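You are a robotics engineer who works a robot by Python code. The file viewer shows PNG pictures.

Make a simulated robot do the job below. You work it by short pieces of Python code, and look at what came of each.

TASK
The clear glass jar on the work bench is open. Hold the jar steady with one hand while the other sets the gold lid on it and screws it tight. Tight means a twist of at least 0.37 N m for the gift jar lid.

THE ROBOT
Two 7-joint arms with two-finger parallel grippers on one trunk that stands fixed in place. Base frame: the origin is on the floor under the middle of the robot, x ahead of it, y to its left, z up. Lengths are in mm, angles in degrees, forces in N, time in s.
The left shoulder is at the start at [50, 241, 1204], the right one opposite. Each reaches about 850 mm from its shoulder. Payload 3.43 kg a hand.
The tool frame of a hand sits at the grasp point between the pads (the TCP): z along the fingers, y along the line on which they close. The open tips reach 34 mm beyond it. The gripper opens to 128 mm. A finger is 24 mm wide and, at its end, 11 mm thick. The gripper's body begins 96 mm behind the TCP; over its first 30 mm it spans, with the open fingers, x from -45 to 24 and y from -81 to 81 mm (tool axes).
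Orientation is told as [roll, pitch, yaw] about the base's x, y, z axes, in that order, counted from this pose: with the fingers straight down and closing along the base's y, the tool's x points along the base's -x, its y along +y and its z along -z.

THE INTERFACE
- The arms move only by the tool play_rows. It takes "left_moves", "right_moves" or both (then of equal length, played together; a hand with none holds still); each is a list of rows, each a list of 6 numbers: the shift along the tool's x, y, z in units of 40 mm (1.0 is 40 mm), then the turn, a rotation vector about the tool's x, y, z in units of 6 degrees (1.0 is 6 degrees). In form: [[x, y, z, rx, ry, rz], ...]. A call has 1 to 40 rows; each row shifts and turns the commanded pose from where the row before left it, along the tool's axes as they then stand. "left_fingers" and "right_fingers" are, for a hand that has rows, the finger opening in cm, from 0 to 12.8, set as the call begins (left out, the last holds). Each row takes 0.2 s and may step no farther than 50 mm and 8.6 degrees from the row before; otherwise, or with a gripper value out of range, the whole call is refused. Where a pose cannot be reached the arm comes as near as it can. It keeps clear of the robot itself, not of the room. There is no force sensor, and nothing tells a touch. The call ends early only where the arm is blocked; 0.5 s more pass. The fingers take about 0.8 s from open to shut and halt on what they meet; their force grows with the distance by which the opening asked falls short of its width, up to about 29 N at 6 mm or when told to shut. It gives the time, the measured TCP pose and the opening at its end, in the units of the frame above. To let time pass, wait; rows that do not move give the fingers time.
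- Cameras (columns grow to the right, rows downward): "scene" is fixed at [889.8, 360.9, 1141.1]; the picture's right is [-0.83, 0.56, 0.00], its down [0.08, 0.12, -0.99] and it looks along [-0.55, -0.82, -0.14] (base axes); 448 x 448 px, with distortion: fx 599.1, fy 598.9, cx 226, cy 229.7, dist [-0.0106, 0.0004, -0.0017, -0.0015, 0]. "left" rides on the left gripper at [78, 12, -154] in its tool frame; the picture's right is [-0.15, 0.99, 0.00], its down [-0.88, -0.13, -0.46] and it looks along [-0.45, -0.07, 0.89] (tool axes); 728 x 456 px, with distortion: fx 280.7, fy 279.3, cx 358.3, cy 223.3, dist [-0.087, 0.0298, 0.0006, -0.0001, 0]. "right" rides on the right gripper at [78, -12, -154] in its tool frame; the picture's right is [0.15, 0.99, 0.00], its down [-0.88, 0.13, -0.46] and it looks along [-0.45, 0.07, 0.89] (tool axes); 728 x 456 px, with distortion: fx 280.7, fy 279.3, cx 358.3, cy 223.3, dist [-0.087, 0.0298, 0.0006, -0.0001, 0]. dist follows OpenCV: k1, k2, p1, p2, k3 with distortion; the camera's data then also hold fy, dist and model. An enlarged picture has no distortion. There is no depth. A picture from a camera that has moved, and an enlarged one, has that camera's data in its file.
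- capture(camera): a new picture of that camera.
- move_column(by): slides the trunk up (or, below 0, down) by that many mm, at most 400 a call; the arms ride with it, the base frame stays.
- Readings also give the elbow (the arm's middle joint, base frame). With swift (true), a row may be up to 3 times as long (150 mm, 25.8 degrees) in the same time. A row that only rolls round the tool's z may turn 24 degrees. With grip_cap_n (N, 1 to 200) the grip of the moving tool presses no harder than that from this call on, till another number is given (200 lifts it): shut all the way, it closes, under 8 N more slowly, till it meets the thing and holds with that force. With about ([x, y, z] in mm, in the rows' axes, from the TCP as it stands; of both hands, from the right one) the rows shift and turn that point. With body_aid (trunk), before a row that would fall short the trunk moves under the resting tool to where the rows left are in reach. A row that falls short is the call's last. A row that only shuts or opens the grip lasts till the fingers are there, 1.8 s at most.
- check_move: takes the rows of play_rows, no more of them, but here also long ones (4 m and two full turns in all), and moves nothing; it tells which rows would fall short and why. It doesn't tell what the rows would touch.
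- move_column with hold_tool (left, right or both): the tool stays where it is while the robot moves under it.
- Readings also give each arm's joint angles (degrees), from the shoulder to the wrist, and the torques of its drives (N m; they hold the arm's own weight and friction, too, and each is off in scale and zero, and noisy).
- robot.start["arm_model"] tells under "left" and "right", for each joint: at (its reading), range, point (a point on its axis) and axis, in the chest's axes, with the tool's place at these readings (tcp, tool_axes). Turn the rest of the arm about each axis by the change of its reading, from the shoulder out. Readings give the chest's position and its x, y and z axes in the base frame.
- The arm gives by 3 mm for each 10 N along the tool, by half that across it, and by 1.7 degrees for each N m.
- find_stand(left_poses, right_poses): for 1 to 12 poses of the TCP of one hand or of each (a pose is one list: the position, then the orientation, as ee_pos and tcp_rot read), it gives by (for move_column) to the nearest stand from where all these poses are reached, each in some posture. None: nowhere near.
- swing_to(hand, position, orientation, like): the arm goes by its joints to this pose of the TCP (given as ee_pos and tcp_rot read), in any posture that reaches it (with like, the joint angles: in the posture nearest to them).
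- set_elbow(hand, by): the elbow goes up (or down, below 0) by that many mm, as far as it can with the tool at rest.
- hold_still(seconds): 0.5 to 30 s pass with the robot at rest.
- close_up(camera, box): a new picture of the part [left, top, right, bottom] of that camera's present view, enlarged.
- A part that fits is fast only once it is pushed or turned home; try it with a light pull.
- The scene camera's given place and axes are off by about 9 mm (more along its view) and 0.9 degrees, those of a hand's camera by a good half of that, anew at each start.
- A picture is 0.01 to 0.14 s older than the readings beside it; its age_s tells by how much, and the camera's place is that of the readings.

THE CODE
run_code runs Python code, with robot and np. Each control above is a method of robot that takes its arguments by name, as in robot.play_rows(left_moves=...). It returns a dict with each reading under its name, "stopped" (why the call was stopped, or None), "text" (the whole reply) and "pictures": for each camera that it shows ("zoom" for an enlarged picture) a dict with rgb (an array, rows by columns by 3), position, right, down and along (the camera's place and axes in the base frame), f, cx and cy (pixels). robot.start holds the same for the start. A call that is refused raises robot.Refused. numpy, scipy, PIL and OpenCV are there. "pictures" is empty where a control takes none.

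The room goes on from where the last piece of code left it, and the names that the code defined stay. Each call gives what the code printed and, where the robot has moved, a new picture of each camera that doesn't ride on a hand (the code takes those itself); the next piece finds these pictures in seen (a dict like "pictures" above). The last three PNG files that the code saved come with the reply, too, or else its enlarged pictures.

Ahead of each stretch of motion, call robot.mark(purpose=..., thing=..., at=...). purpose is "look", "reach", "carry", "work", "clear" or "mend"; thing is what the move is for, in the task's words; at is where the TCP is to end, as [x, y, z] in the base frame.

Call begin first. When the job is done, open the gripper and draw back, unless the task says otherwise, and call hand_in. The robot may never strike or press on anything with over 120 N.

Request:
begin()

```text
The code runs in /workdir/runs/start0.
clock: 0.0
left_ee_pos: [440.2, -21.9, 1091.8]
left_tcp_rot: [0.0, 0.0, 0.1]
left_gripper_width: 128.0
left_joint angles: [116.8, 6.6, -101.9, 82.0, -62.4, 85.9, -108.3]
left_joint torques: [13.42, 2.14, 8.56, -2.79, 0.09, 0.09, 0.01]
left_elbow: [329.1, 256.1, 1340.7]
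right_ee_pos: [348.1, -369.9, 1088.4]
right_tcp_rot: [0.0, 0.0, -0.1]
right_gripper_width: 127.8
right_joint angles: [-10.9, 111.7, 23.2, 118.4, -65.9, 89.4, -145.2]
right_joint torques: [6.54, 6.28, 5.47, -2.19, 0.1, -0.04, -0.04]
right_elbow: [89.5, -524.3, 1320.5]
trunk travel left (down, up): [-375.0, 26.0]
chest position: [-0.5, -0.3, 1203.9]
chest axes: [[1.0, 0.0, 0.0], [0.0, 1.0, 0.0], [0.0, 0.0, 1.0]]
at 0 s; pictures: scene
```

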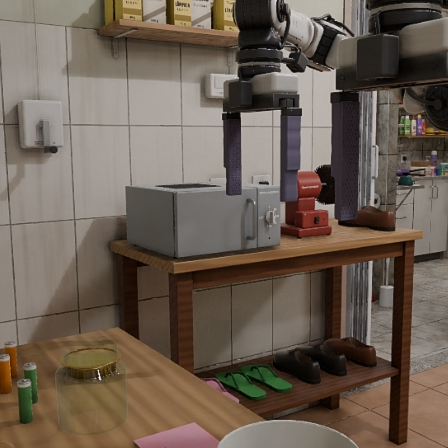

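```python
from PIL import Image
import cv2, json
def save(p,name):
    Image.fromarray(np.asarray(p['rgb']).astype(np.uint8)).save(name)
print({k:v for k,v in robot.start.items() if k not in('pictures','text')})
L0=robot.capture(camera='left'); R0=robot.capture(camera='right')
print(L0['text'])
for n,r in(('left',L0),('right',R0)):
    p=r['pictures'][n]; print({k:v for k,v in p.items() if k!='rgb'}); save(p,n+'0.png')
Z=robot.close_up(camera='scene',box=[0,300,180,448])
p=Z['pictures']['zoom']; print({k:v for k,v in p.items() if k!='rgb'}); save(p,'z0.png')
```

```text
{'stopped': None, 'clock': 0.0, 'left_ee_pos': [440.2, -21.9, 1091.8], 'left_tcp_rot': [0.0, 0.0, 0.1], 'left_gripper_width': 128.0, 'left_joint angles': [116.8, 6.6, -101.9, 82.0, -62.4, 85.9, -108.3], 'left_joint torques': [13.42, 2.14, 8.56, -2.79, 0.09, 0.09, 0.01], 'left_elbow': [329.1, 256.1, 1340.7], 'right_ee_pos': [348.1, -369.9, 1088.4], 'right_tcp_rot': [0.0, 0.0, -0.1], 'right_gripper_width': 127.8, 'right_joint angles': [-10.9, 111.7, 23.2, 118.4, -65.9, 89.4, -145.2], 'right_joint torques': [6.54, 6.28, 5.47, -2.19, 0.1, -0.04, -0.04], 'right_elbow': [89.5, -524.3, 1320.5], 'trunk travel left (down, up)': [-375.0, 26.0], 'chest position': [-0.5, -0.3, 1203.9], 'chest axes': [[1.0, 0.0, 0.0], [0.0, 1.0, 0.0], [0.0, 0.0, 1.0]], 'arm_model': {'left': {'at': [116.8, 6.55, -101.93, 82.01, -62.41, 85.92, -108.28], 'range': [[-66.0, 170.0], [-23.0, 147.0], [-147.0, 147.0], [2.0, 144.0], [-164.0, 164.0], [-115.0, 115.0], [-172.0, 172.0]], 'point': [[50.0, 176.8, 0.0], [50.0, 241.2, 0.0], [132.5, 251.8, 41.7], [328.8, 257.1, 136.2], [376.0, 171.2, 138.6], [440.1, -21.9, 124.2], [440.1, -22.0, 69.2]], 'axis': [[0.0, -1.0, 0.0], [-0.4509, 0.0, 0.8926], [-0.8868, -0.1141, -0.4479], [0.4201, 0.2054, -0.8839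], [-0.3143, 0.9467, 0.0707], [0.9491, 0.3151, 0.0002], [-0.0004, 0.0004, 1.0]], 'slides': [False, False, False, False, False, False, False], 'tcp': [440.2, -22.0, -111.8], 'tool_axes': [[-1.0, -0.0014, -0.0004], [-0.0014, 1.0, -0.0004], [0.0004, -0.0004, -1.0]]}, 'right': {'at': [-10.94, 111.73, 23.21, 118.43, -65.91, 89.39, -145.24], 'range': [[-66.0, 170.0], [-23.0, 147.0], [-147.0, 147.0], [2.0, 144.0], [-164.0, 164.0], [-115.0, 115.0], [-172.0, 172.0]], 'point': [[50.0, -176.7, 0.0], [50.0, -241.1, 0.0], [56.5, -327.5, 33.8], [91.2, -526.2, 116.4], [180.5, -486.4, 123.6], [348.1, -370.0, 121.5], [348.1, -369.9, 66.5]], 'axis': [[0.0, -1.0, 0.0], [-0.9818, 0.0, 0.1898], [0.0703, -0.9289, 0.3635], [-0.225, 0.3403, 0.913], [0.8212, 0.5706, -0.0103], [-0.5706, 0.8212, 0.0003], [0.0, 0.0004, -1.0]], 'slides': [False, False, False, False, False, False, False], 'tcp': [348.1, -369.9, -114.5], 'tool_axes': [[-1.0, -0.0005, 0.0], [-0.0005, 1.0, 0.0004], [0.0, 0.0004, -1.0]]}}}
taken
{'position': array([ 362.3,   -8.6, 1245.7]), 'right': array([ 1.444e-01,  9.895e-01, -3.000e-04]), 'down': array([ 0.8804, -0.1284,  0.4563]), 'along': array([ 0.4515, -0.0661, -0.8898]), 'f': 280.7, 'cx': 358.3, 'cy': 223.3, 'fy': 279.3, 'dist': array([-0.087 ,  0.0298,  0.0006, -0.0001,  0.    ]), 'model': 'radial', 'age_s': 0.024}
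{'position': array([ 270. , -383.5, 1244.9]), 'right': array([-1.470e-01,  9.891e-01, -2.000e-04]), 'down': array([0.8801, 0.1309, 0.4566]), 'along': array([ 0.4516,  0.0669, -0.8897]), 'f': 280.7, 'cx': 358.3, 'cy': 223.3, 'fy': 279.3, 'dist': array([-0.087 ,  0.0298,  0.0006, -0.0001,  0.    ]), 'model': 'radial', 'age_s': 0.023}
{'position': array([ 889.8,  360.9, 1141.1]), 'right': array([-0.8282,  0.5605,  0.    ]), 'down': array([ 0.0805,  0.1189, -0.9896]), 'along': array([-0.5547, -0.8196, -0.1436]), 'f': 1487.4, 'cx': 562.1, 'cy': -125.9, 'age_s': 0.021}
at 0 s; pictures: left0.png, right0.png, z0.png
```

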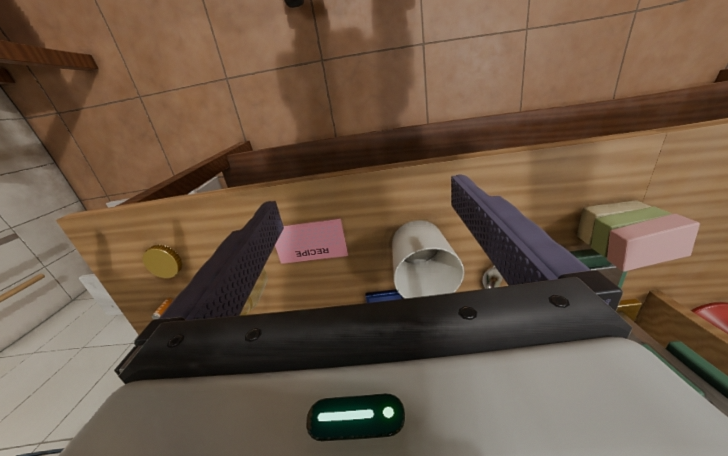

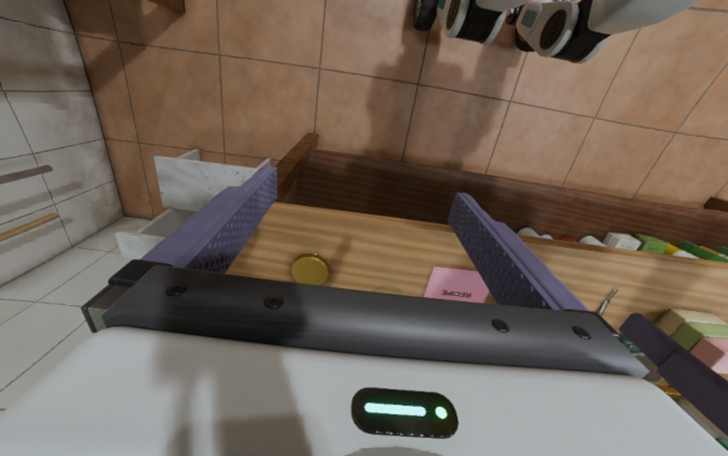

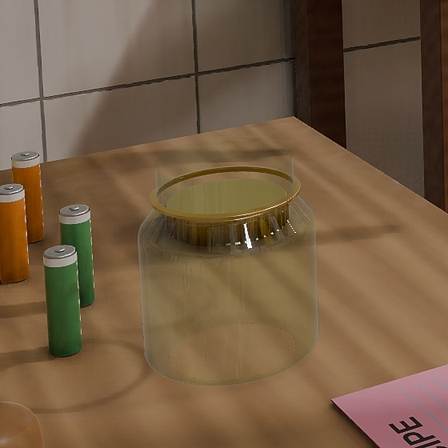

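```python
def zoom(cam,box,name):
    Z=robot.close_up(camera=cam,box=box)
    p=Z['pictures']['zoom']; save(p,name); print(name,p['rgb'].shape,{k:v for k,v in p.items() if k!='rgb'})
    return p
zs=zoom('scene',[45,335,145,435],'zs.png')
zl=zoom('left',[110,200,310,325],'zl.png')
zr=zoom('right',[260,215,420,315],'zr.png')
```

```text
zs.png (448, 448, 3) {'position': array([ 889.8,  360.9, 1141.1]), 'right': array([-0.8282,  0.5605,  0.    ]), 'down': array([ 0.0805,  0.1189, -0.9896]), 'along': array([-0.5547, -0.8196, -0.1436]), 'f': 2667.2, 'cx': 807.7, 'cy': -469.4, 'age_s': 0.021}
zl.png (453, 728, 3) {'position': array([ 362.3,   -8.6, 1245.7]), 'right': array([ 1.444e-01,  9.895e-01, -3.000e-04]), 'down': array([ 0.8804, -0.1284,  0.4563]), 'along': array([ 0.4515, -0.0661, -0.8898]), 'f': 950.7, 'cx': 892.1, 'cy': 85.4, 'age_s': 0.024}
zr.png (453, 728, 3) {'position': array([ 270. , -383.5, 1244.9]), 'right': array([-1.470e-01,  9.891e-01, -2.000e-04]), 'down': array([0.8801, 0.1309, 0.4566]), 'along': array([ 0.4516,  0.0669, -0.8897]), 'f': 1243.5, 'cx': 447.2, 'cy': 37.4, 'age_s': 0.023}
at 0 s; pictures: zs.png, zl.png, zr.png
```

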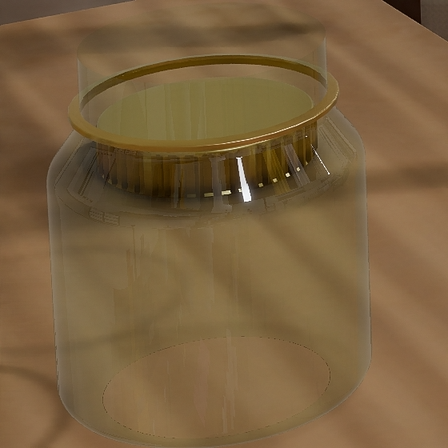

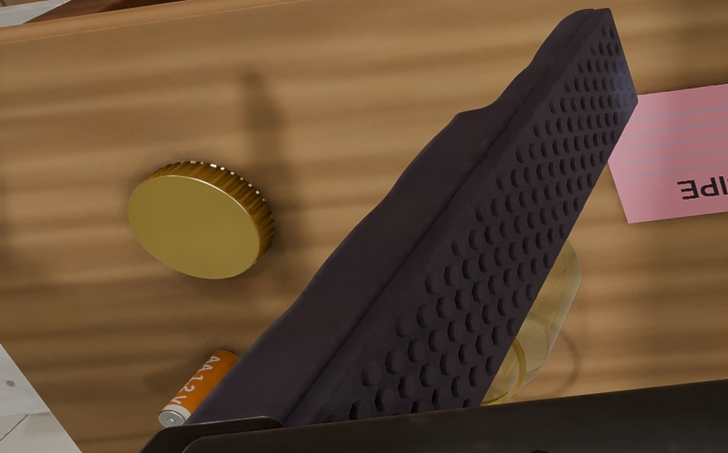

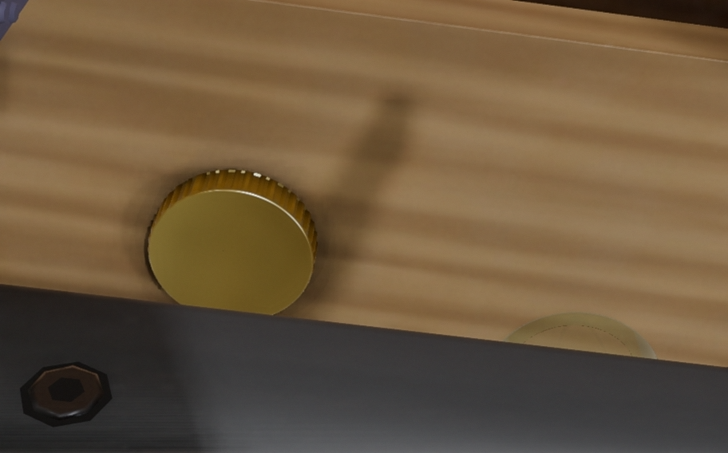

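```python
def ray(p,u,v):
    if 'dist' in p:
        K=np.array([[p['f'],0,p['cx']],[0,p['fy'],p['cy']],[0,0,1]])
        x,y=cv2.undistortPoints(np.array([[[u,v]]],float),K,np.array(p['dist'],float))[0,0]
    else:
        x=(u-p['cx'])/p['f']; y=(v-p['cy'])/p['f']
    d=np.array(p['right'])*x+np.array(p['down'])*y+np.array(p['along'])
    return np.array(p['position'],float),d/np.linalg.norm(d)
def tri(rs):
    A=np.zeros((3,3));b=np.zeros(3)
    for o,d in rs:
        M=np.eye(3)-np.outer(d,d);A+=M;b+=M@o
    X=np.linalg.solve(A,b)
    return X,[round(float(np.linalg.norm(np.cross(X-o,d))),1) for o,d in rs]
def onz(p,u,v,z):
    o,d=ray(p,u,v); return o+d*(z-o[2])/d[2]
def proj(p,X):
    X=np.atleast_2d(np.array(X,float))-np.array(p['position'])
    c=np.stack([X@np.array(p['right']),X@np.array(p['down']),X@np.array(p['along'])],1)
    if 'dist' in p:
        K=np.array([[p['f'],0,p['cx']],[0,p['fy'],p['cy']],[0,0,1]])
        return cv2.projectPoints(c,np.zeros(3),np.zeros(3),K,np.array(p['dist'],float))[0][:,0]
    return np.stack([c[:,0]/c[:,2]*p['f']+p['cx'],c[:,1]/c[:,2]*p['f']+p['cy']],1)
print(tri([ray(zl,195,227),ray(zr,230,254)]))
print(tri([ray(zl,195,227),ray(zr,230,254),ray(zs,205,115)]))
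pl=L0['pictures']['left'];pr=R0['pictures']['right'];ps=robot.start['pictures']['scene']
z0=None
zl2=zoom('left',[260,200,380,275],'zl2.png')
zr2=zoom('right',[400,245,520,320],'zr2.png')
zs2=zoom('scene',[100,320,228,448],'zs2.png')
```

```text
(array([ 606.6722818 , -428.09263104,  817.8778107 ]), [3.4, 3.4])
(array([ 595.85664191, -421.33191465,  832.35018513]), [7.9, 6.0, 4.2])
zl2.png (453, 728, 3) {'position': array([ 362.3,   -8.6, 1245.7]), 'right': array([ 1.444e-01,  9.895e-01, -3.000e-04]), 'down': array([ 0.8804, -0.1284,  0.4563]), 'along': array([ 0.4515, -0.0661, -0.8898]), 'f': 1668.0, 'cx': 595.1, 'cy': 140.6, 'age_s': 0.024}
zr2.png (453, 728, 3) {'position': array([ 270. , -383.5, 1244.9]), 'right': array([-1.470e-01,  9.891e-01, -2.000e-04]), 'down': array([0.8801, 0.1309, 0.4566]), 'along': array([ 0.4516,  0.0669, -0.8897]), 'f': 1617.5, 'cx': -239.3, 'cy': -126.3, 'age_s': 0.023}
zs2.png (448, 448, 3) {'position': array([ 889.8,  360.9, 1141.1]), 'right': array([-0.8282,  0.5605,  0.    ]), 'down': array([ 0.0805,  0.1189, -0.9896]), 'along': array([-0.5547, -0.8196, -0.1436]), 'f': 2085.5, 'cx': 439.7, 'cy': -314.7, 'age_s': 0.021}
at 0 s; pictures: zl2.png, zr2.png, zs2.png
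```

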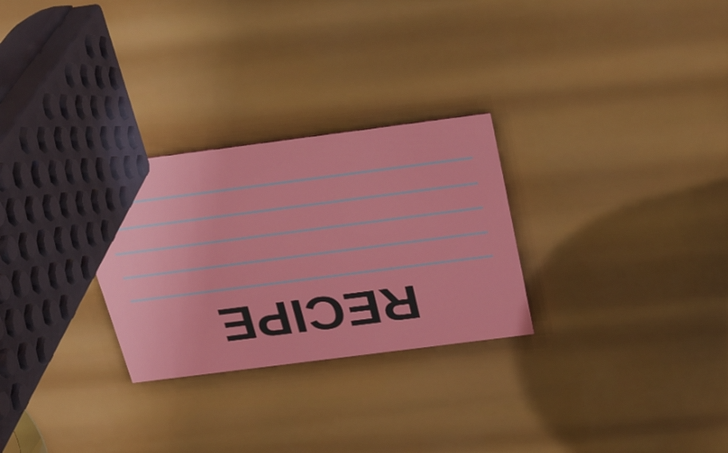

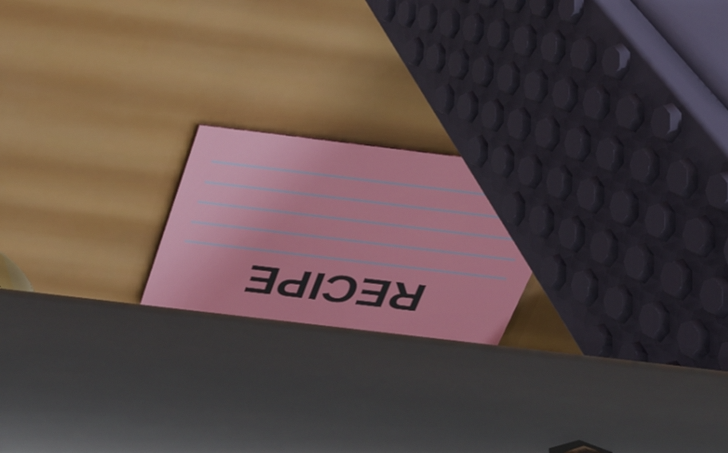

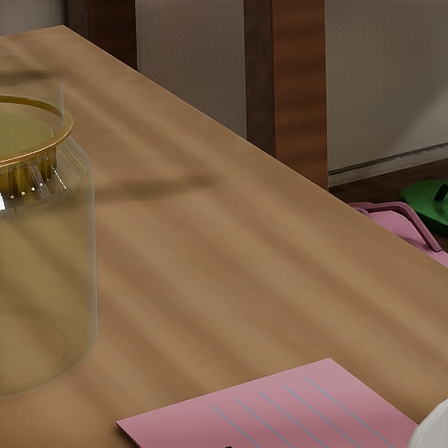

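```python
print(tri([ray(zl2,414,286),ray(zr2,425,284)]))
print(tri([ray(zl2,219,309),ray(zr2,252,265)]))
print(tri([ray(zl2,132,382),ray(zs2,117,422)]))
print(tri([ray(zr2,199,125),ray(zs2,330,358)]))
for z in (800,805,810,815,820):
    print(z,'jar base',onz(zs,216,386,z),'zr near edge',onz(zr,580,313,z), 'lid',onz(zl,195,227,z+15),onz(zr,230,254,z+15),onz(zs,205,115,z+15))
```

```text
(array([ 617.38872745, -101.04610365,  814.29241219]), [4.4, 4.4])
(array([ 618.2353368 , -162.05896444,  813.16629748]), [3.9, 3.9])
(array([ 635.97639377, -191.03047775,  826.64093892]), [0.5, 0.5])
(array([ 554.13303668, -199.66888603,  820.991676  ]), [0.2, 0.2])
800 jar base [ 634.40365761 -309.35688684  800.        ] zr near edge [ 625.99936722 -269.78568483  800.        ] lid [ 612.21610945 -433.61596412  815.        ] [ 604.61850594 -427.57799508  815.        ] [ 573.21050553 -471.66189785  815.        ]
805 jar base [ 638.14737415 -299.53195446  805.        ] zr near edge [ 621.99847526 -271.06366095  805.        ] lid [ 609.31483119 -428.68195014  820.        ] [ 600.72668801 -427.06534103  820.        ] [ 578.06468361 -458.89645936  820.        ]
810 jar base [ 641.89109069 -289.70702208  810.        ] zr near edge [ 617.99758329 -272.34163707  810.        ] lid [ 606.41355293 -423.74793617  825.        ] [ 596.83487007 -426.55268698  825.        ] [ 582.9188617  -446.13102088  825.        ]
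815 jar base [ 645.63480723 -279.8820897   815.        ] zr near edge [ 613.99669132 -273.61961319  815.        ] lid [ 603.51227467 -418.81392219  830.        ] [ 592.94305214 -426.04003293  830.        ] [ 587.77303978 -433.3655824   830.        ]
820 jar base [ 649.37852377 -270.05715732  820.        ] zr near edge [ 609.99579936 -274.89758931  820.        ] lid [ 600.6109964  -413.87990821  835.        ] [ 589.0512342  -425.52737888  835.        ] [ 592.62721786 -420.60014392  835.        ]
at 0 s; pictures: none, as the robot has not moved
```

```python
from scipy.spatial.transform import Rotation as Rot
R00=np.diag([-1.,1,-1])
def R_of(rpy): return Rot.from_euler('xyz',rpy,degrees=True).as_matrix()@R00
def rpy_of(R): return Rot.from_matrix(R@R00.T).as_euler('xyz',degrees=True)
def side_R(az,tilt):
    a,t=np.radians([az,tilt])
    z=np.array([np.cos(a)*np.cos(t),np.sin(a)*np.cos(t),-np.sin(t)])
    x=np.array([np.cos(a)*np.sin(t),np.sin(a)*np.sin(t),np.cos(t)])
    return np.stack([x,np.cross(z,x),z],1)
AM=robot.start['arm_model']
def fk(h,q,chest_z=1204.):
    m=AM[h];T=np.eye(4);pts=[]
    for i in range(7):
        a=np.array(m['axis'][i],float);a/=np.linalg.norm(a);p=np.array(m['point'][i])
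        pts.append(T[:3,:3]@p+T[:3,3]+[0,0,chest_z])
        Rr=Rot.from_rotvec(a*np.radians(q[i]-m['at'][i])).as_matrix()
        Ti=np.eye(4);Ti[:3,:3]=Rr;Ti[:3,3]=p-Rr@p;T=T@Ti
    return T[:3,:3]@np.array(m['tcp'])+T[:3,3]+[0,0,chest_z],T[:3,:3]@np.array(m['tool_axes']).T,pts
for h in('left','right'):
    for e in(2,10,20,30,40,50):
        q=list(AM[h]['at']);q[3]=e
        P,Rr,pts=fk(h,q);print(h,e,np.linalg.norm(pts[5]-pts[1]).round(1),end='; ')
    print()
print(rpy_of(side_R(-41,20)))
for tilt in(15,20,25):
  for az in(-35,-41,-50):
    r=robot.find_stand(left_poses=[[645,-275,850]+list(rpy_of(side_R(az,tilt)))],right_poses=[[645,-275,925,0,0,-10],[645,-275,925,0,0,-170],[645,-275,950,0,0,-10],[598,-424,853,0,0,-20]])
    print(tilt,az,r['text'])
# jar outline
for z in (900,905,910): print(onz(zs,202,48,z))
print('mug',onz(pl,418,243,817),onz(pl,428,272,915))
print('edge',onz(pl,300,178,817),onz(pl,450,158,817),onz(pr,275,203,817))
```

```text
left 2 610.6; left 10 611.2; left 20 607.7; left 30 599.6; left 40 586.9; left 50 569.8; 
right 2 610.7; right 10 611.2; right 20 607.8; right 30 599.7; right 40 587.0; right 50 569.9; 
[1.27222187e-14 7.00000000e+01 1.39000000e+02]
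15 -35 by: None
15 -41 by: None
15 -50 by: None
20 -35 by: None
20 -41 by: None
20 -50 by: None
25 -35 by: None
25 -41 by: None
25 -50 by: None
[ 637.60829344 -302.84786445  900.        ]
[ 642.83831639 -289.08287348  905.        ]
[ 648.06833934 -275.31788252  910.        ]
mug [634.59201835  59.47217076 817.        ] [624.61920148  56.32302952 915.        ]
edge [ 485.72967786 -120.60313507  817.        ] [487.069959   116.90374068 817.        ] [ 469.80267705 -494.09207715  817.        ]
at 0 s; pictures: scene
```

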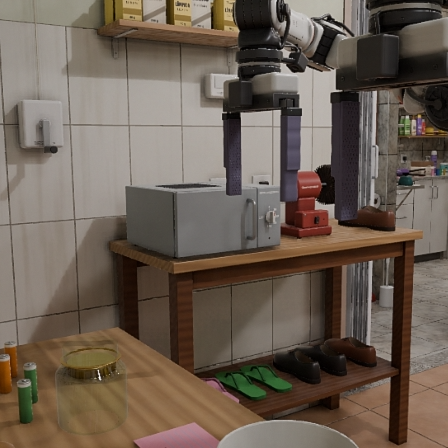

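```python
def fs(**k):
    r=robot.find_stand(**k); return r['text']
for tilt in(10,20,30,40):
  for az in(-30,-41,-50):
    print('L',tilt,az,fs(left_poses=[[645,-275,850]+list(rpy_of(side_R(az,tilt)))]))
for P in ([645,-275,925,0,0,-10],[645,-275,925,0,0,-90],[645,-275,925,0,0,-170],[645,-275,925,0,0,90],[645,-275,950,0,0,-20],[635,-275,925,0,0,-90],[625,-275,925,0,0,-90],[615,-275,925,0,0,-90],[598,-424,853,0,0,-20],[598,-424,853,0,0,-90]):
    print('R',P,fs(right_poses=[P]))
```

```text
L 10 -30 by: None
L 10 -41 by: -300.0
L 10 -50 by: -300.0
L 20 -30 by: None
L 20 -41 by: -200.0
L 20 -50 by: -200.0
L 30 -30 by: None
L 30 -41 by: None
L 30 -50 by: None
L 40 -30 by: None
L 40 -41 by: None
L 40 -50 by: None
R [645, -275, 925, 0, 0, -10] by: None
R [645, -275, 925, 0, 0, -90] by: None
R [645, -275, 925, 0, 0, -170] by: None
R [645, -275, 925, 0, 0, 90] by: None
R [645, -275, 950, 0, 0, -20] by: None
R [635, -275, 925, 0, 0, -90] by: None
R [625, -275, 925, 0, 0, -90] by: 0.0
R [615, -275, 925, 0, 0, -90] by: 0.0
R [598, -424, 853, 0, 0, -20] by: -100.0
R [598, -424, 853, 0, 0, -90] by: -100.0
at 0 s; pictures: scene
```

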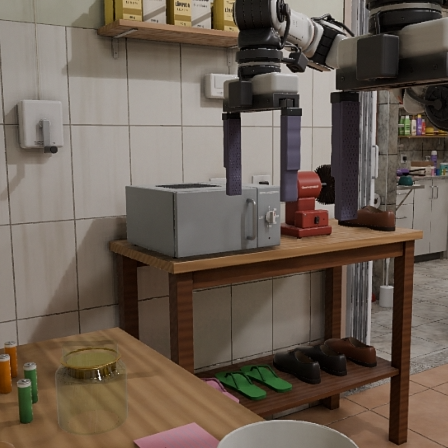

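```python
from scipy.optimize import least_squares
def ik(h,P,R,cz,q0,w=0.02):
    rg=np.array(AM[h]['range'],float)
    q0=np.clip(np.array(q0,float),rg[:,0]+.1,rg[:,1]-.1)
    def f(q):
        p,r,_=fk(h,q,cz)
        m=np.minimum(q-rg[:,0],rg[:,1]-q)
        return np.r_[p-P,Rot.from_matrix(r@R.T).as_rotvec()*200,w*(q-q0)*0.2,0.05*np.maximum(0,20-m)]
    s=least_squares(f,q0,bounds=(rg[:,0],rg[:,1]))
    return s.x,np.linalg.norm(s.fun[:6])
np.set_printoptions(precision=1,suppress=True,linewidth=160)
for cz in(1104,1054,1004):
  for tilt in(15,20):
    for az in(-40,-47,-55):
        q,e=ik('left',np.array([648,-275,852.]),side_R(az,tilt),cz,[90,-15,-90,40,-60,20,110])
        q2,e2=ik('left',np.array([615,-250,852.]),side_R(az,tilt),cz,q)
        print(cz,tilt,az,q,round(e,1),'|',q2,round(e2,1))
  for P,yw in(([615,-250,950.],-10),([615,-250,925.],-10),([598,-424,853.],-20)):
    q,e=ik('right',np.array(P),R_of([0,0,yw]),cz,[80,20,60,45,-60,89,-160]);print('R',cz,P,q,round(e,1))
```

```text
1104 15 -40 [  54.6  -23.   -54.    35.1 -164.    13.4   17.7] 17.1 | [  35.8  -23.   -33.8   56.1 -164.    22.   -11.4] 18.8
1104 15 -47 [  55.2  -22.6  -55.8   33.7 -152.8   10.5    6.9] 0.1 | [  41.3  -17.5  -45.5   56.5 -163.2   22.2    1.6] 0.1
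1104 15 -55 [  71.9  -20.5 -105.2   26.7 -144.1   -6.6   52.3] 0.0 | [  59.8   -7.3  -77.5   53.  -144.8    9.9   22.1] 0.0
1104 20 -40 [  76.   -23.  -109.    34.8 -164.    18.3   84.1] 4.1 | [  93.8  -23.  -135.4   56.2 -164.    27.8  121.3] 12.4
1104 20 -47 [  66.3  -20.   -82.3   33.9 -150.1   12.6   36.4] 0.0 | [  53.8  -11.3  -65.9   56.8 -163.2   25.5   28.7] 0.0
1104 20 -55 [ 69.  -20.4 -86.3  27.1 -72.5   9.5 -38.2] 0.0 | [  62.3   -7.8  -77.9   53.4 -136.3   16.2   16. ] 0.0
R 1104 [615, -250, 950.0] [  98.6   25.2  -90.8   49.4  -86.    97.2 -145.6] 0.0
R 1104 [615, -250, 925.0] [  93.8   25.9  -85.5   51.   -91.2   97.  -144.8] 0.0
R 1104 [598, -424, 853.0] [  79.5   39.5  -67.2   45.6 -107.1   95.6 -156.3] 0.0
1054 15 -40 [  88.1  -23.  -122.1   43.2 -164.    21.9  104.6] 11.5 | [ 101.6  -23.  -135.5   62.3 -164.    31.8  126.9] 18.0
1054 15 -47 [  61.8  -17.6  -66.3   43.6 -158.8   17.5   28.4] 0.1 | [  44.3  -16.8  -45.5   62.9 -164.    29.9    5.5] 0.3
1054 15 -55 [  77.9  -15.5 -101.9   38.7 -128.     0.7   37.3] 0.0 | [  64.3   -5.2  -76.7   59.8 -144.9   16.2   26. ] 0.0
1054 20 -40 [  82.   -19.6 -106.4   43.7 -159.2   23.2   81.1] 0.0 | [  91.   -13.5 -116.6   62.8 -164.    31.   100.7] 2.9
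1054 20 -47 [  75.5  -16.4  -91.4   42.7 -147.5   17.2   49.2] 0.0 | [  66.4   -7.4  -78.6   62.5 -159.2   29.    45.2] 0.0
1054 20 -55 [ 77.2 -16.  -94.2  37.7 -96.3   9.9  -0.9] 0.0 | [  70.2   -5.4  -82.7   59.4 -137.2   19.6   27.5] 0.0
R 1054 [615, -250, 950.0] [ 107.7   22.2 -102.4   44.2  -74.7   97.9 -148.6] 0.0
R 1054 [615, -250, 925.0] [ 103.2   24.   -96.3   47.2  -80.5   97.5 -146.8] 0.0
R 1054 [598, -424, 853.0] [  89.5   40.3  -79.6   45.1  -97.4   96.9 -155.7] 0.0
1004 15 -40 [  91.7  -18.9 -115.1   49.9 -164.    24.6   99.9] 2.1 | [  97.6  -12.8 -117.    67.  -164.    33.1  105.3] 8.5
1004 15 -47 [  73.2  -13.9  -79.9   49.3 -155.5   20.8   46. ] 0.0 | [  63.5   -7.3  -69.4   67.2 -162.4   31.4   39.4] 0.0
1004 15 -55 [  82.6  -12.8  -98.    45.  -121.1    6.3   31.2] 0.0 | [  73.2   -3.3  -82.    64.2 -144.1   19.    36.6] 0.0
1004 20 -40 [  87.5  -17.7 -103.1   48.5 -150.1   26.4   73.5] 0.0 | [  90.7   -9.7 -105.3   66.6 -157.8   34.3   85.3] 0.0
1004 20 -47 [  83.2  -14.8  -94.5   47.5 -139.9   20.4   50.6] 0.0 | [  79.    -5.7  -88.2   66.  -152.4   30.2   56. ] 0.0
1004 20 -55 [  83.6  -13.9  -95.    43.2 -101.9   13.3   10.8] 0.0 | [  77.8   -4.   -85.3   63.  -133.1   22.5   31.9] 0.0
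R 1004 [615, -250, 950.0] [ 114.8   16.8 -113.8   35.2  -63.4  100.4 -154.1] 0.0
R 1004 [615, -250, 925.0] [ 111.9   19.7 -109.1   40.4  -68.1   98.5 -151.2] 0.0
R 1004 [598, -424, 853.0] [  99.7   38.9  -92.3   42.   -87.7   98.1 -156.9] 0.0
at 0 s; pictures: none, as the robot has not moved
```

```python
from scipy.spatial.transform import Slerp
print('batt',onz(zl,228,362,817),[onz(ps,u,v,819) for u,v in((26,421),(31,401),(4,391),(11,376))])
cmd={'left':(np.array(robot.start['left_ee_pos']),R_of(robot.start['left_tcp_rot'])),
     'right':(np.array(robot.start['right_ee_pos']),R_of(robot.start['right_tcp_rot']))}
def ease(n,k=0.25):
    t=(np.arange(n)+.5)/n
    v=np.minimum(1,np.minimum(t,1-t)/k) if k>0 else np.ones(n)
    return np.cumsum(v)/v.sum()
def seg(A,B,n,k=0.25,via=None):
    sl=Slerp([0,1],Rot.from_matrix([A[1],B[1]]));out=[]
    for s in np.clip(ease(n,k),0,1):
        if via is None: P=A[0]*(1-s)+B[0]*s
        else: P=A[0]*(1-s)**2+2*s*(1-s)*np.array(via)+B[0]*s*s
        out.append((P,sl(s).as_matrix()))
    return out
def rows_of(A,poses):
    rows=[];P,R=A
    for Q,S in poses:
        rows.append([float(x) for x in np.r_[R.T@(Q-P)/40,np.degrees(Rot.from_matrix(R.T@S).as_rotvec())/6]]);P,R=Q,S
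    return rows
def show(r):
    for h in('left','right'):
        print(h,r[h+'_ee_pos'],r[h+'_tcp_rot'],'w',r[h+'_gripper_width'],'q',r[h+'_joint angles'],'tq',r[h+'_joint torques'])
        print('   cmd',cmd[h][0],rpy_of(cmd[h][1]))
    print('stopped',r['stopped'],'clock',r['clock'],'chest',r['chest position'])
last=None
def play(left=None,right=None,check=False,quiet=False,**kw):
    global last
    a={}
    if left: a['left_moves']=rows_of(cmd['left'],left)
    if right: a['right_moves']=rows_of(cmd['right'],right)
    if check:
        r=robot.check_move(**a);print(r['text']);return r
    r=robot.play_rows(**a,**kw);last=r
    if left: cmd['left']=left[-1]
    if right: cmd['right']=right[-1]
    if not quiet: show(r)
    return r
RL=side_R(-50,20)
J=np.array([648,-275,852.])
preL=J-RL[:,2]*120+[0,0,160]
preR=np.array([598,-424,925+160.])
pL=seg(cmd['left'],(preL,RL),22,0.18);pR=seg(cmd['right'],(preR,R_of([0,0,-20])),22,0.3)
print(preL,np.abs(np.linalg.norm(np.array(rows_of(cmd['left'],pL))[:,3:],axis=1)).max()*6)
r=play(pL,pR,check=True)
print({k:v for k,v in r.items() if k not in('pictures','text')})
```

```text
batt [ 706.  -458.7  817. ] [array([ 713.6, -316.3,  819. ]), array([ 692.6, -368.5,  819. ]), array([ 712.9, -419.2,  819. ]), array([ 691.7, -466.5,  819. ])]
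[ 575.5 -188.6 1053. ] 7.727772174852994
every row is in reach
{'stopped': None, 'every row is in reach': ''}
at 0 s; pictures: scene
```

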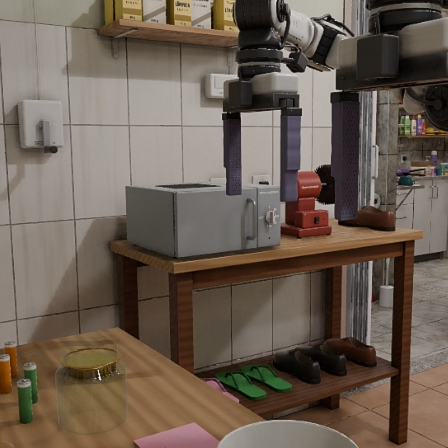

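```python
robot.mark(purpose='reach',thing='clear glass jar (left hand) and gold lid (right hand)',at=[576,-189,893])
r=play(pL,pR,left_fingers=12.0,right_fingers=9.8)
def cap(cam,name):
    p=robot.capture(camera=cam)['pictures'][cam];save(p,name);return p
pl1=cap('left','l1.png');pr1=cap('right','r1.png')
```

```text
left [575.7, -187.7, 1053.2] [0.1, 69.9, 129.9] w 119.8 q [118.6, -9.5, -140.1, 87.6, -15.4, -27.2, -22.0] tq [13.8, 3.48, 6.02, -3.97, -0.29, -1.02, -0.02]
   cmd [ 575.5 -188.6 1053. ] [  0.  70. 130.]
right [597.7, -423.1, 1086.1] [0.1, 0.0, -19.7] w 98.0 q [-64.6, 147.0, 48.3, 38.8, -56.0, 90.7, -162.1] tq [16.24, 1.27, 3.18, -2.99, 0.1, -0.11, 0.0]
   cmd [ 598. -424. 1085.] [  0.   0. -20.]
stopped None clock 4.8 chest [-0.5, -0.2, 1203.8]
at 5 s; pictures: scene, l1.png, r1.png
```

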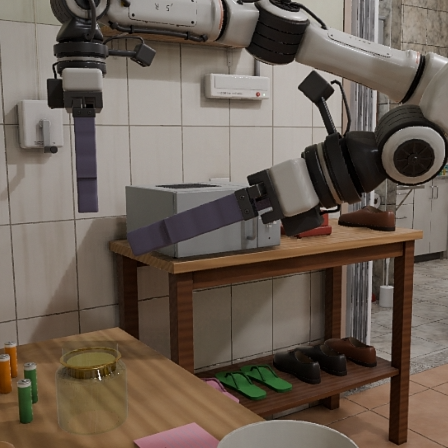

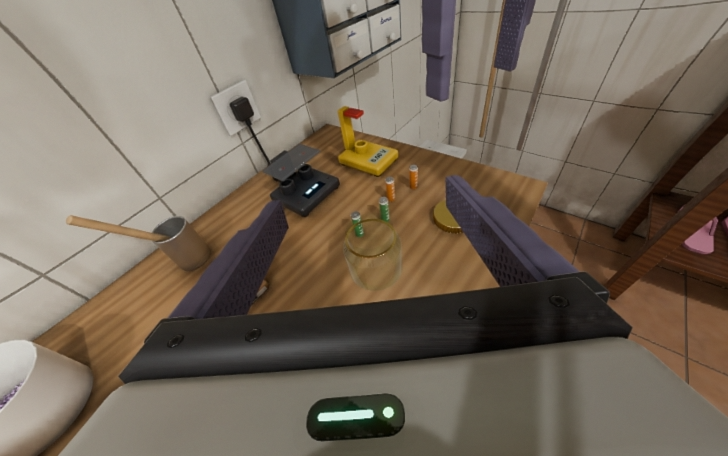

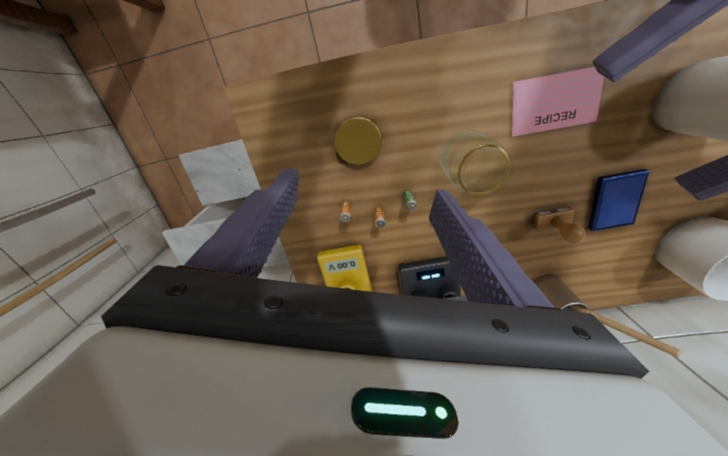

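```python
A=cmd['right']
play(right=seg(A,(np.array([598,-424,1013.]),A[1]),3),check=True)
play(right=seg(A,(np.array([612,-260,1090.]),A[1]),6),check=True)
zr3=zoom('right',[320,100,400,180],'zr3.png')
zr4=zoom('right',[425,115,525,205],'zr4.png')
zl3=zoom('left',[325,205,425,300],'zl3.png')
```

```text
every row is in reach
right hand would fall short: row 3, 4, 5 (row 3: joint 1, 2 at its end (1 is at the shoulder); short by 23.0 mm and 0.0 degrees; another posture of the arm reaches the last pose; with body_aid the robot looks for a place from which the rows are in reach)
zr3.png (453, 728, 3) {'position': array([ 520.4, -409.7, 1240.3]), 'right': array([0.2, 1. , 0. ]), 'down': array([ 0.9, -0.2,  0.5]), 'along': array([ 0.4, -0.1, -0.9]), 'f': 1538.1, 'cx': 354.5, 'cy': 692.4, 'age_s': 0.045}
zr4.png (453, 728, 3) {'position': array([ 520.4, -409.7, 1240.3]), 'right': array([0.2, 1. , 0. ]), 'down': array([ 0.9, -0.2,  0.5]), 'along': array([ 0.4, -0.1, -0.9]), 'f': 1341.9, 'cx': -211.1, 'cy': 542.0, 'age_s': 0.045}
zl3.png (453, 728, 3) {'position': array([ 491.2, -102.2, 1179.1]), 'right': array([-0.8, -0.6, -0.1]), 'down': array([-0.4,  0.6, -0.7]), 'along': array([ 0.5, -0.5, -0.7]), 'f': 1319.7, 'cx': 284.2, 'cy': 87.1, 'age_s': 0.046}
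at 5 s; pictures: scene, zr3.png, zr4.png, zl3.png
```

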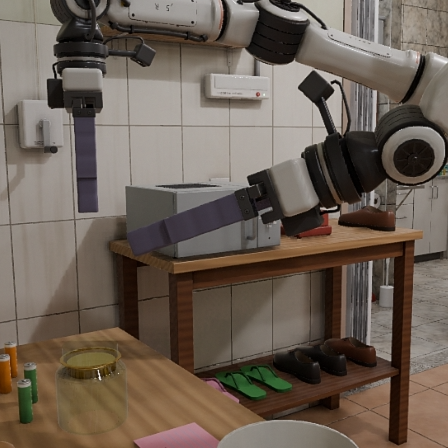

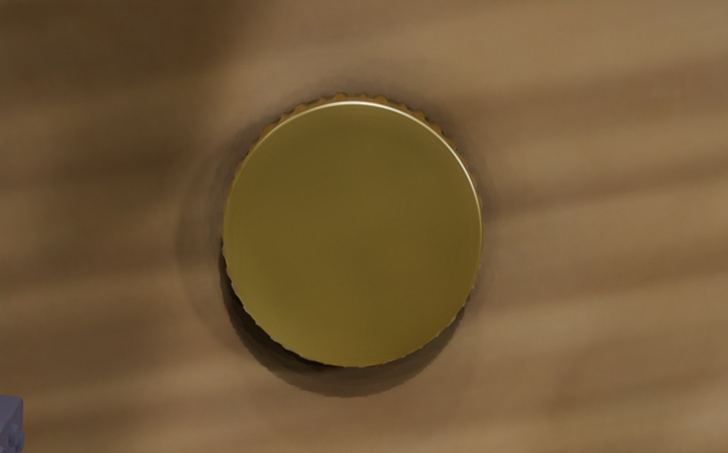

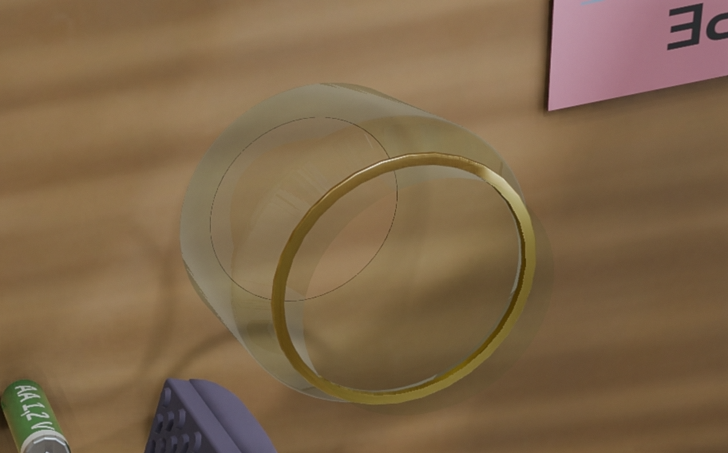

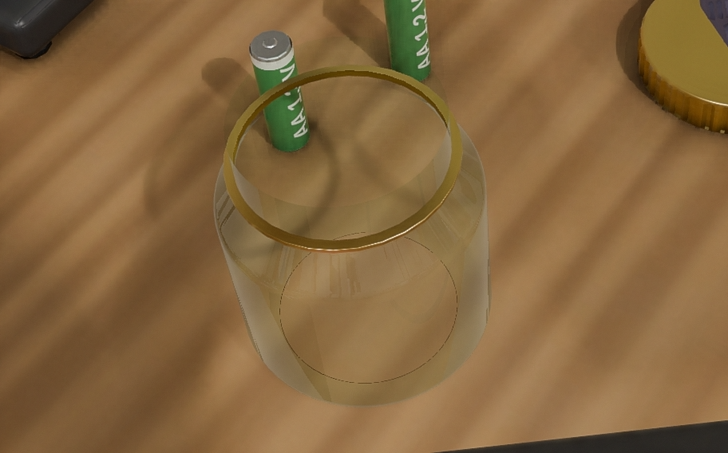

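```python
np.set_printoptions(precision=2,suppress=True,linewidth=160)
th=np.linspace(0,2*np.pi,360,endpoint=False)
def circ(c,r): return np.stack([c[0]+r*np.cos(th),c[1]+r*np.sin(th),np.full_like(th,c[2])],1)
def ext(p,c,r):
    u=proj(p,circ(c,r));return np.array([u[:,0].min(),u[:,0].max(),u[:,1].min(),u[:,1].max()])
def fitc(obs,x0):
    def f(x):
        o=[]
        for p,e in obs:
            e=np.array(e,float);d=(ext(p,x[:3],x[3])-e)*np.linalg.norm(x[:3]-p['position'])/p['f'];o+=list(d[~np.isnan(e)])
        return np.array(o)
    s=least_squares(f,x0);return s.x,s.fun
print('ring',fitc([(zr4,[272,536,152,405]),(zl3,[223,463,66,251])],[645,-275,895,35]))
print('ring3',fitc([(zr4,[272,536,152,405]),(zl3,[223,463,66,251]),(zs,[68,340,55,152])],[645,-275,895,35]))
print('inner base',fitc([(zr4,[210,398,117,301]),(zl3,[280,458,232,383])],[645,-275,820,32]))
print('lid top',fitc([(zr3,[223,483,101,367]),(zr,[147,314,189,np.nan]),(zl,[127,261,175,279])],[598,-424,835,35]))
print('lid top R only',fitc([(zr3,[223,483,101,367]),(zr,[147,314,189,np.nan])],[598,-424,835,35]))
print('card',tri([ray(zr4,548,110),ray(zl2,132,382)]),tri([ray(zr4,548,110),ray(zs2,117,422)]))
print('card R only',tri([ray(pr1,513,82),ray(zr2,199,125)]))
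print(fk('right',r['right_joint angles'])[0], r['right_elbow'],r['left_elbow'])
```

```text
ring (array([ 648.33, -272.53,  902.14,   33.1 ]), array([ 0.29, -0.32,  0.19, -0.31, -0.28,  0.19, -0.58,  0.42]))
ring3 (array([ 649.47, -272.01,  898.61,   33.57]), array([-0.89, -1.23,  0.02, -0.2 , -1.33, -0.45,  1.29,  2.88, -0.03, -1.23, -1.03, -2.31]))
inner base (array([ 647.59, -272.36,  827.56,   28.15]), array([ 0.43, -0.3 ,  0.21,  0.12, -0.01,  0.35, -0.25,  0.38]))
lid top (array([ 602.35, -424.02,  824.98,   34.56]), array([ 0.9 ,  1.18,  5.09,  5.13,  2.23,  1.6 ,  3.32, -3.14, -1.84, -5.98, -4.43]))
lid top R only (array([ 596.86, -424.89,  827.79,   34.21]), array([-1.18, -0.76, -0.17,  0.4 ,  1.28,  0.63,  0.39]))
card (array([ 636.45, -194.74,  820.51]), [3.6, 3.6]) (array([ 632.51, -197.68,  822.38]), [0.0, 0.0])
card R only (array([ 557.38, -196.47,  816.58]), [1.1, 1.1])
[ 597.34 -423.32 1086.16] [296.6, -398.9, 1308.3] [324.0, 177.2, 1335.8]
at 5 s; pictures: none, as the robot has not moved
```

```python
tgt=np.array([597,-425,1070.])
q,e=ik('right',tgt,R_of([0,0,-20]),1204,[95,38,-85,45,-90,95,-157]);print(q,e)
robot.mark(purpose='reach',thing='gold lid',at=[597,-425,910])
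try:
    r=robot.swing_to(hand='right',position=list(tgt),orientation=[0,0,-20],like=[float(x) for x in q])
    cmd['right']=(tgt,R_of([0,0,-20]));show(r);print(r['text'])
except robot.Refused as e: print('refused',e)
```

```text
[ 105.22   37.86 -103.03   40.67  -79.5    96.75 -157.94] 0.009849852251771984
left [575.2, -188.1, 1053.6] [-0.1, 69.9, 129.6] w 119.8 q [118.3, -9.6, -140.1, 87.6, -15.6, -27.3, -22.0] tq [13.69, 3.52, 5.98, -4.17, -0.14, -1.08, -0.04]
   cmd [ 575.52 -188.62 1053.04] [  0.  70. 130.]
right [595.4, -426.2, 1069.9] [0.1, -0.1, -20.2] w 98.0 q [104.8, 38.2, -102.2, 41.3, -80.2, 96.7, -157.5] tq [15.18, -2.69, 4.22, -1.07, 0.17, -0.01, -0.02]
   cmd [ 597. -425. 1070.] [  0.   0. -20.]
stopped None clock 11.4 chest [-0.3, -0.5, 1205.2]
clock: 11.4
left_ee_pos: [575.2, -188.1, 1053.6]
left_tcp_rot: [-0.1, 69.9, 129.6]
left_gripper_width: 119.8
left_joint angles: [118.3, -9.6, -140.1, 87.6, -15.6, -27.3, -22.0]
left_joint torques: [13.69, 3.52, 5.98, -4.17, -0.14, -1.08, -0.04]
left_elbow: [324.0, 177.2, 1335.8]
right_ee_pos: [595.4, -426.2, 1069.9]
right_tcp_rot: [0.1, -0.1, -20.2]
right_gripper_width: 98.0
right_joint angles: [104.8, 38.2, -102.2, 41.3, -80.2, 96.7, -157.5]
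right_joint torques: [15.18, -2.69, 4.22, -1.07, 0.17, -0.01, -0.02]
right_elbow: [295.4, -417.4, 1269.2]
trunk travel left (down, up): [-375.0, 26.0]
chest position: [-0.3, -0.5, 1205.2]
chest axes: [[1.0, 0.0, 0.0001], [0.0, 1.0, 0.0001], [-0.0001, -0.0001, 1.0]]
at 11 s; pictures: scene
```

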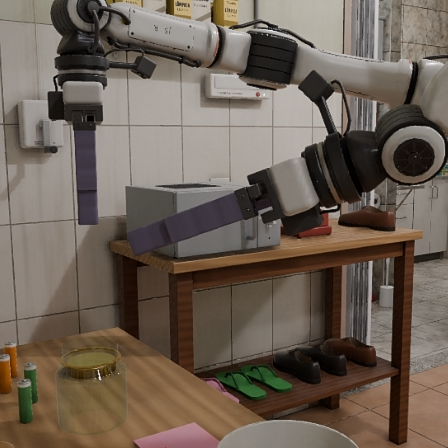

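```python
for dz in (140,160,180):
    up=np.array([0,0,dz])
    A=cmd['left'];G=(np.array([648.3,-272.5,854])+up,RL);D=(np.array([612,-255,856.])+up,RL)
    play(left=seg(A,G,8)+seg(G,D,4),check=True)
    A=cmd['right'];G=(np.array([597,-425,856.])+up,A[1]);U=(np.array([597,-400,950.])+up,A[1]);O=(np.array([612,-255,950.])+up,R_of([0,0,0]));S=(np.array([612,-255,930.])+up,R_of([0,0,0]))
    ps_=seg(A,G,4)+seg(G,U,4)+seg(U,O,6)+seg(O,S,2)+[(S[0],R_of([0,0,-20*i])) for i in range(1,16)]
    play(right=ps_,check=True)
```

```text
every row is in reach
every row is in reach
every row is in reach
every row is in reach
every row is in reach
every row is in reach
at 11 s; pictures: scene
```

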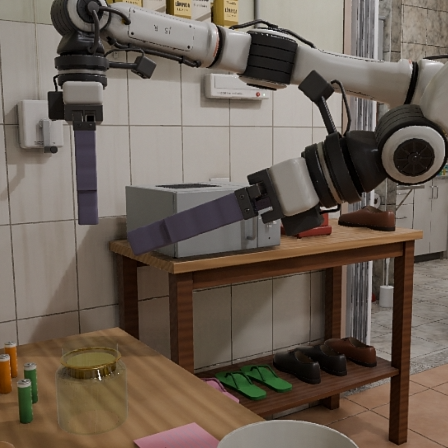

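```python
robot.mark(purpose='reach',thing='clear glass jar (left hand) and gold lid (right hand)',at=[576,-189,893])
r=robot.move_column(by=-160)
for h in cmd: cmd[h]=(cmd[h][0]-[0,0,160],cmd[h][1])
show(r)
pl2=cap('left','l2.png');pr2=cap('right','r2.png')
```

```text
left [576.3, -188.1, 894.1] [0.1, 69.9, 129.8] w 119.8 q [118.2, -9.4, -139.8, 87.6, -15.3, -27.3, -22.6] tq [13.42, 2.43, 5.76, -4.42, -0.19, -1.11, -0.03]
   cmd [ 575.52 -188.62  893.04] [  0.  70. 130.]
right [597.4, -425.3, 910.7] [0.1, -0.1, -20.2] w 98.0 q [104.6, 38.1, -101.7, 40.9, -80.5, 96.8, -157.7] tq [15.57, -2.44, 4.32, -0.61, 0.1, -0.04, -0.02]
   cmd [ 597. -425.  910.] [  0.   0. -20.]
stopped None clock 13.8 chest [-0.3, 0.7, 1046.5]
at 14 s; pictures: scene, l2.png, r2.png
```

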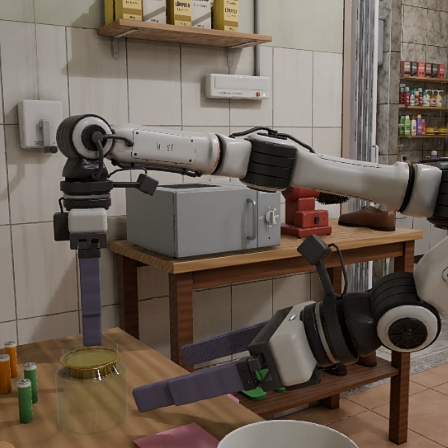

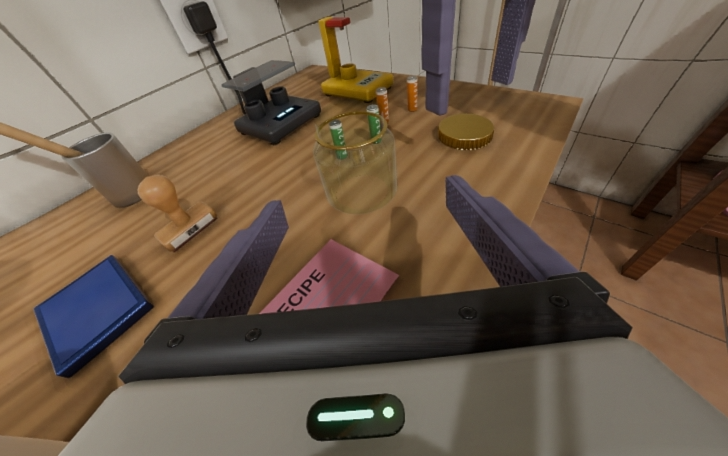

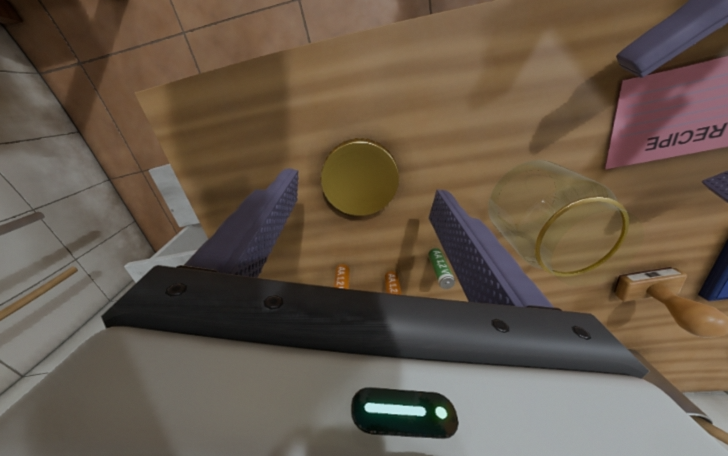

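```python
zr5=zoom('right',[280,125,460,235],'zr5.png')
zl4=zoom('left',[290,100,430,220],'zl4.png')
zl5=zoom('left',[410,60,540,160],'zl5.png')
```

```text
zr5.png (453, 728, 3) {'position': array([ 518.6, -410.9, 1063.6]), 'right': array([0.2 , 0.98, 0.  ]), 'down': array([ 0.87, -0.18,  0.46]), 'along': array([ 0.45, -0.09, -0.89]), 'f': 1113.1, 'cx': 315.8, 'cy': 403.4, 'age_s': 0.04}
zl4.png (453, 728, 3) {'position': array([ 490.3, -103.3, 1019.6]), 'right': array([-0.79, -0.59, -0.14]), 'down': array([-0.37,  0.64, -0.67]), 'along': array([ 0.49, -0.48, -0.73]), 'f': 1030.9, 'cx': 357.4, 'cy': 465.6, 'age_s': 0.041}
zl5.png (453, 728, 3) {'position': array([ 490.3, -103.3, 1019.6]), 'right': array([-0.79, -0.59, -0.14]), 'down': array([-0.37,  0.64, -0.67]), 'along': array([ 0.49, -0.48, -0.73]), 'f': 1163.2, 'cx': -141.9, 'cy': 719.0, 'age_s': 0.041}
at 14 s; pictures: zr5.png, zl4.png, zl5.png
```

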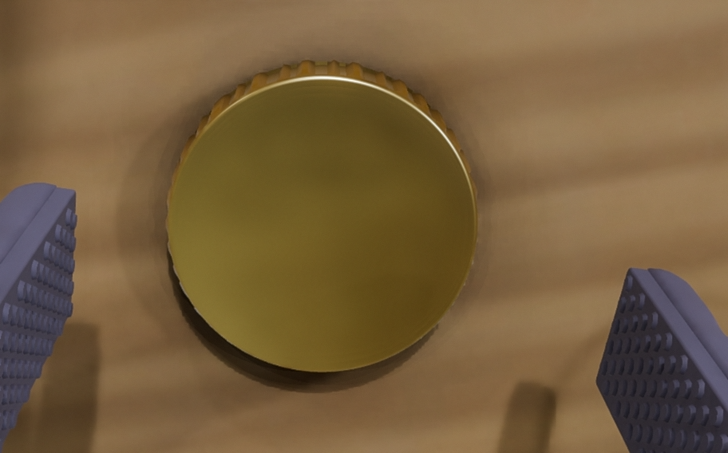

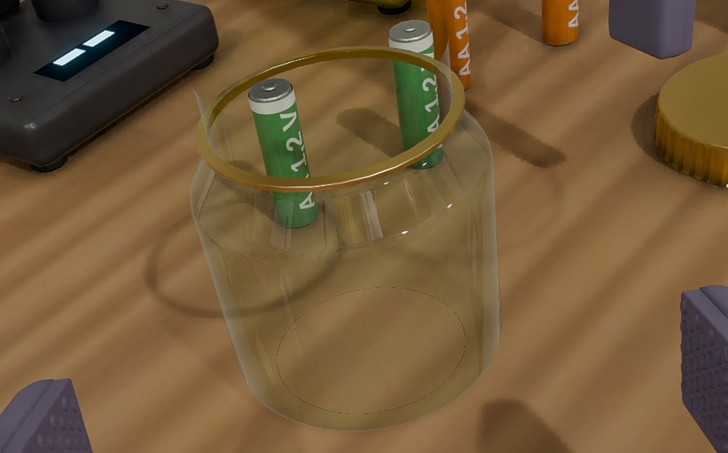

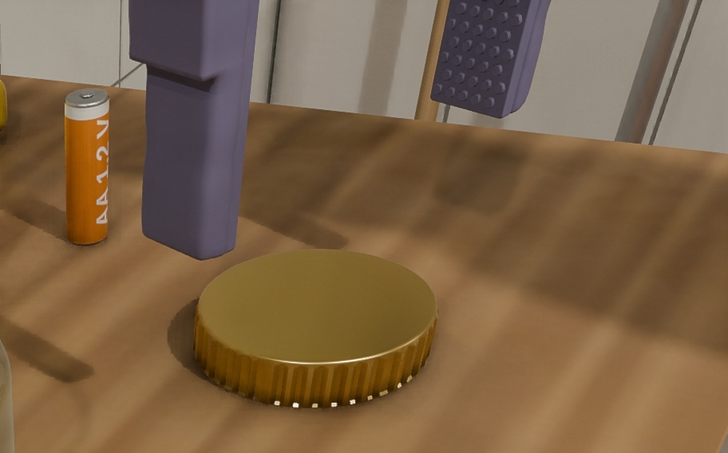

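```python
zr6=zoom('right',[475,145,645,285],'zr6.png')
zs3=zoom('scene',[45,310,165,430],'zs3.png')
```

```text
zr6.png (453, 728, 3) {'position': array([ 518.6, -410.9, 1063.6]), 'right': array([0.2 , 0.98, 0.  ]), 'down': array([ 0.87, -0.18,  0.46]), 'along': array([ 0.45, -0.09, -0.89]), 'f': 847.7, 'cx': -277.2, 'cy': 254.3, 'age_s': 0.04}
zs3.png (448, 448, 3) {'position': array([ 889.8,  360.9, 1141.1]), 'right': array([-0.83,  0.56,  0.  ]), 'down': array([ 0.08,  0.12, -0.99]), 'along': array([-0.55, -0.82, -0.14]), 'f': 2225.4, 'cx': 673.7, 'cy': -298.7, 'age_s': 0.038}
at 14 s; pictures: zr6.png, zs3.png
```

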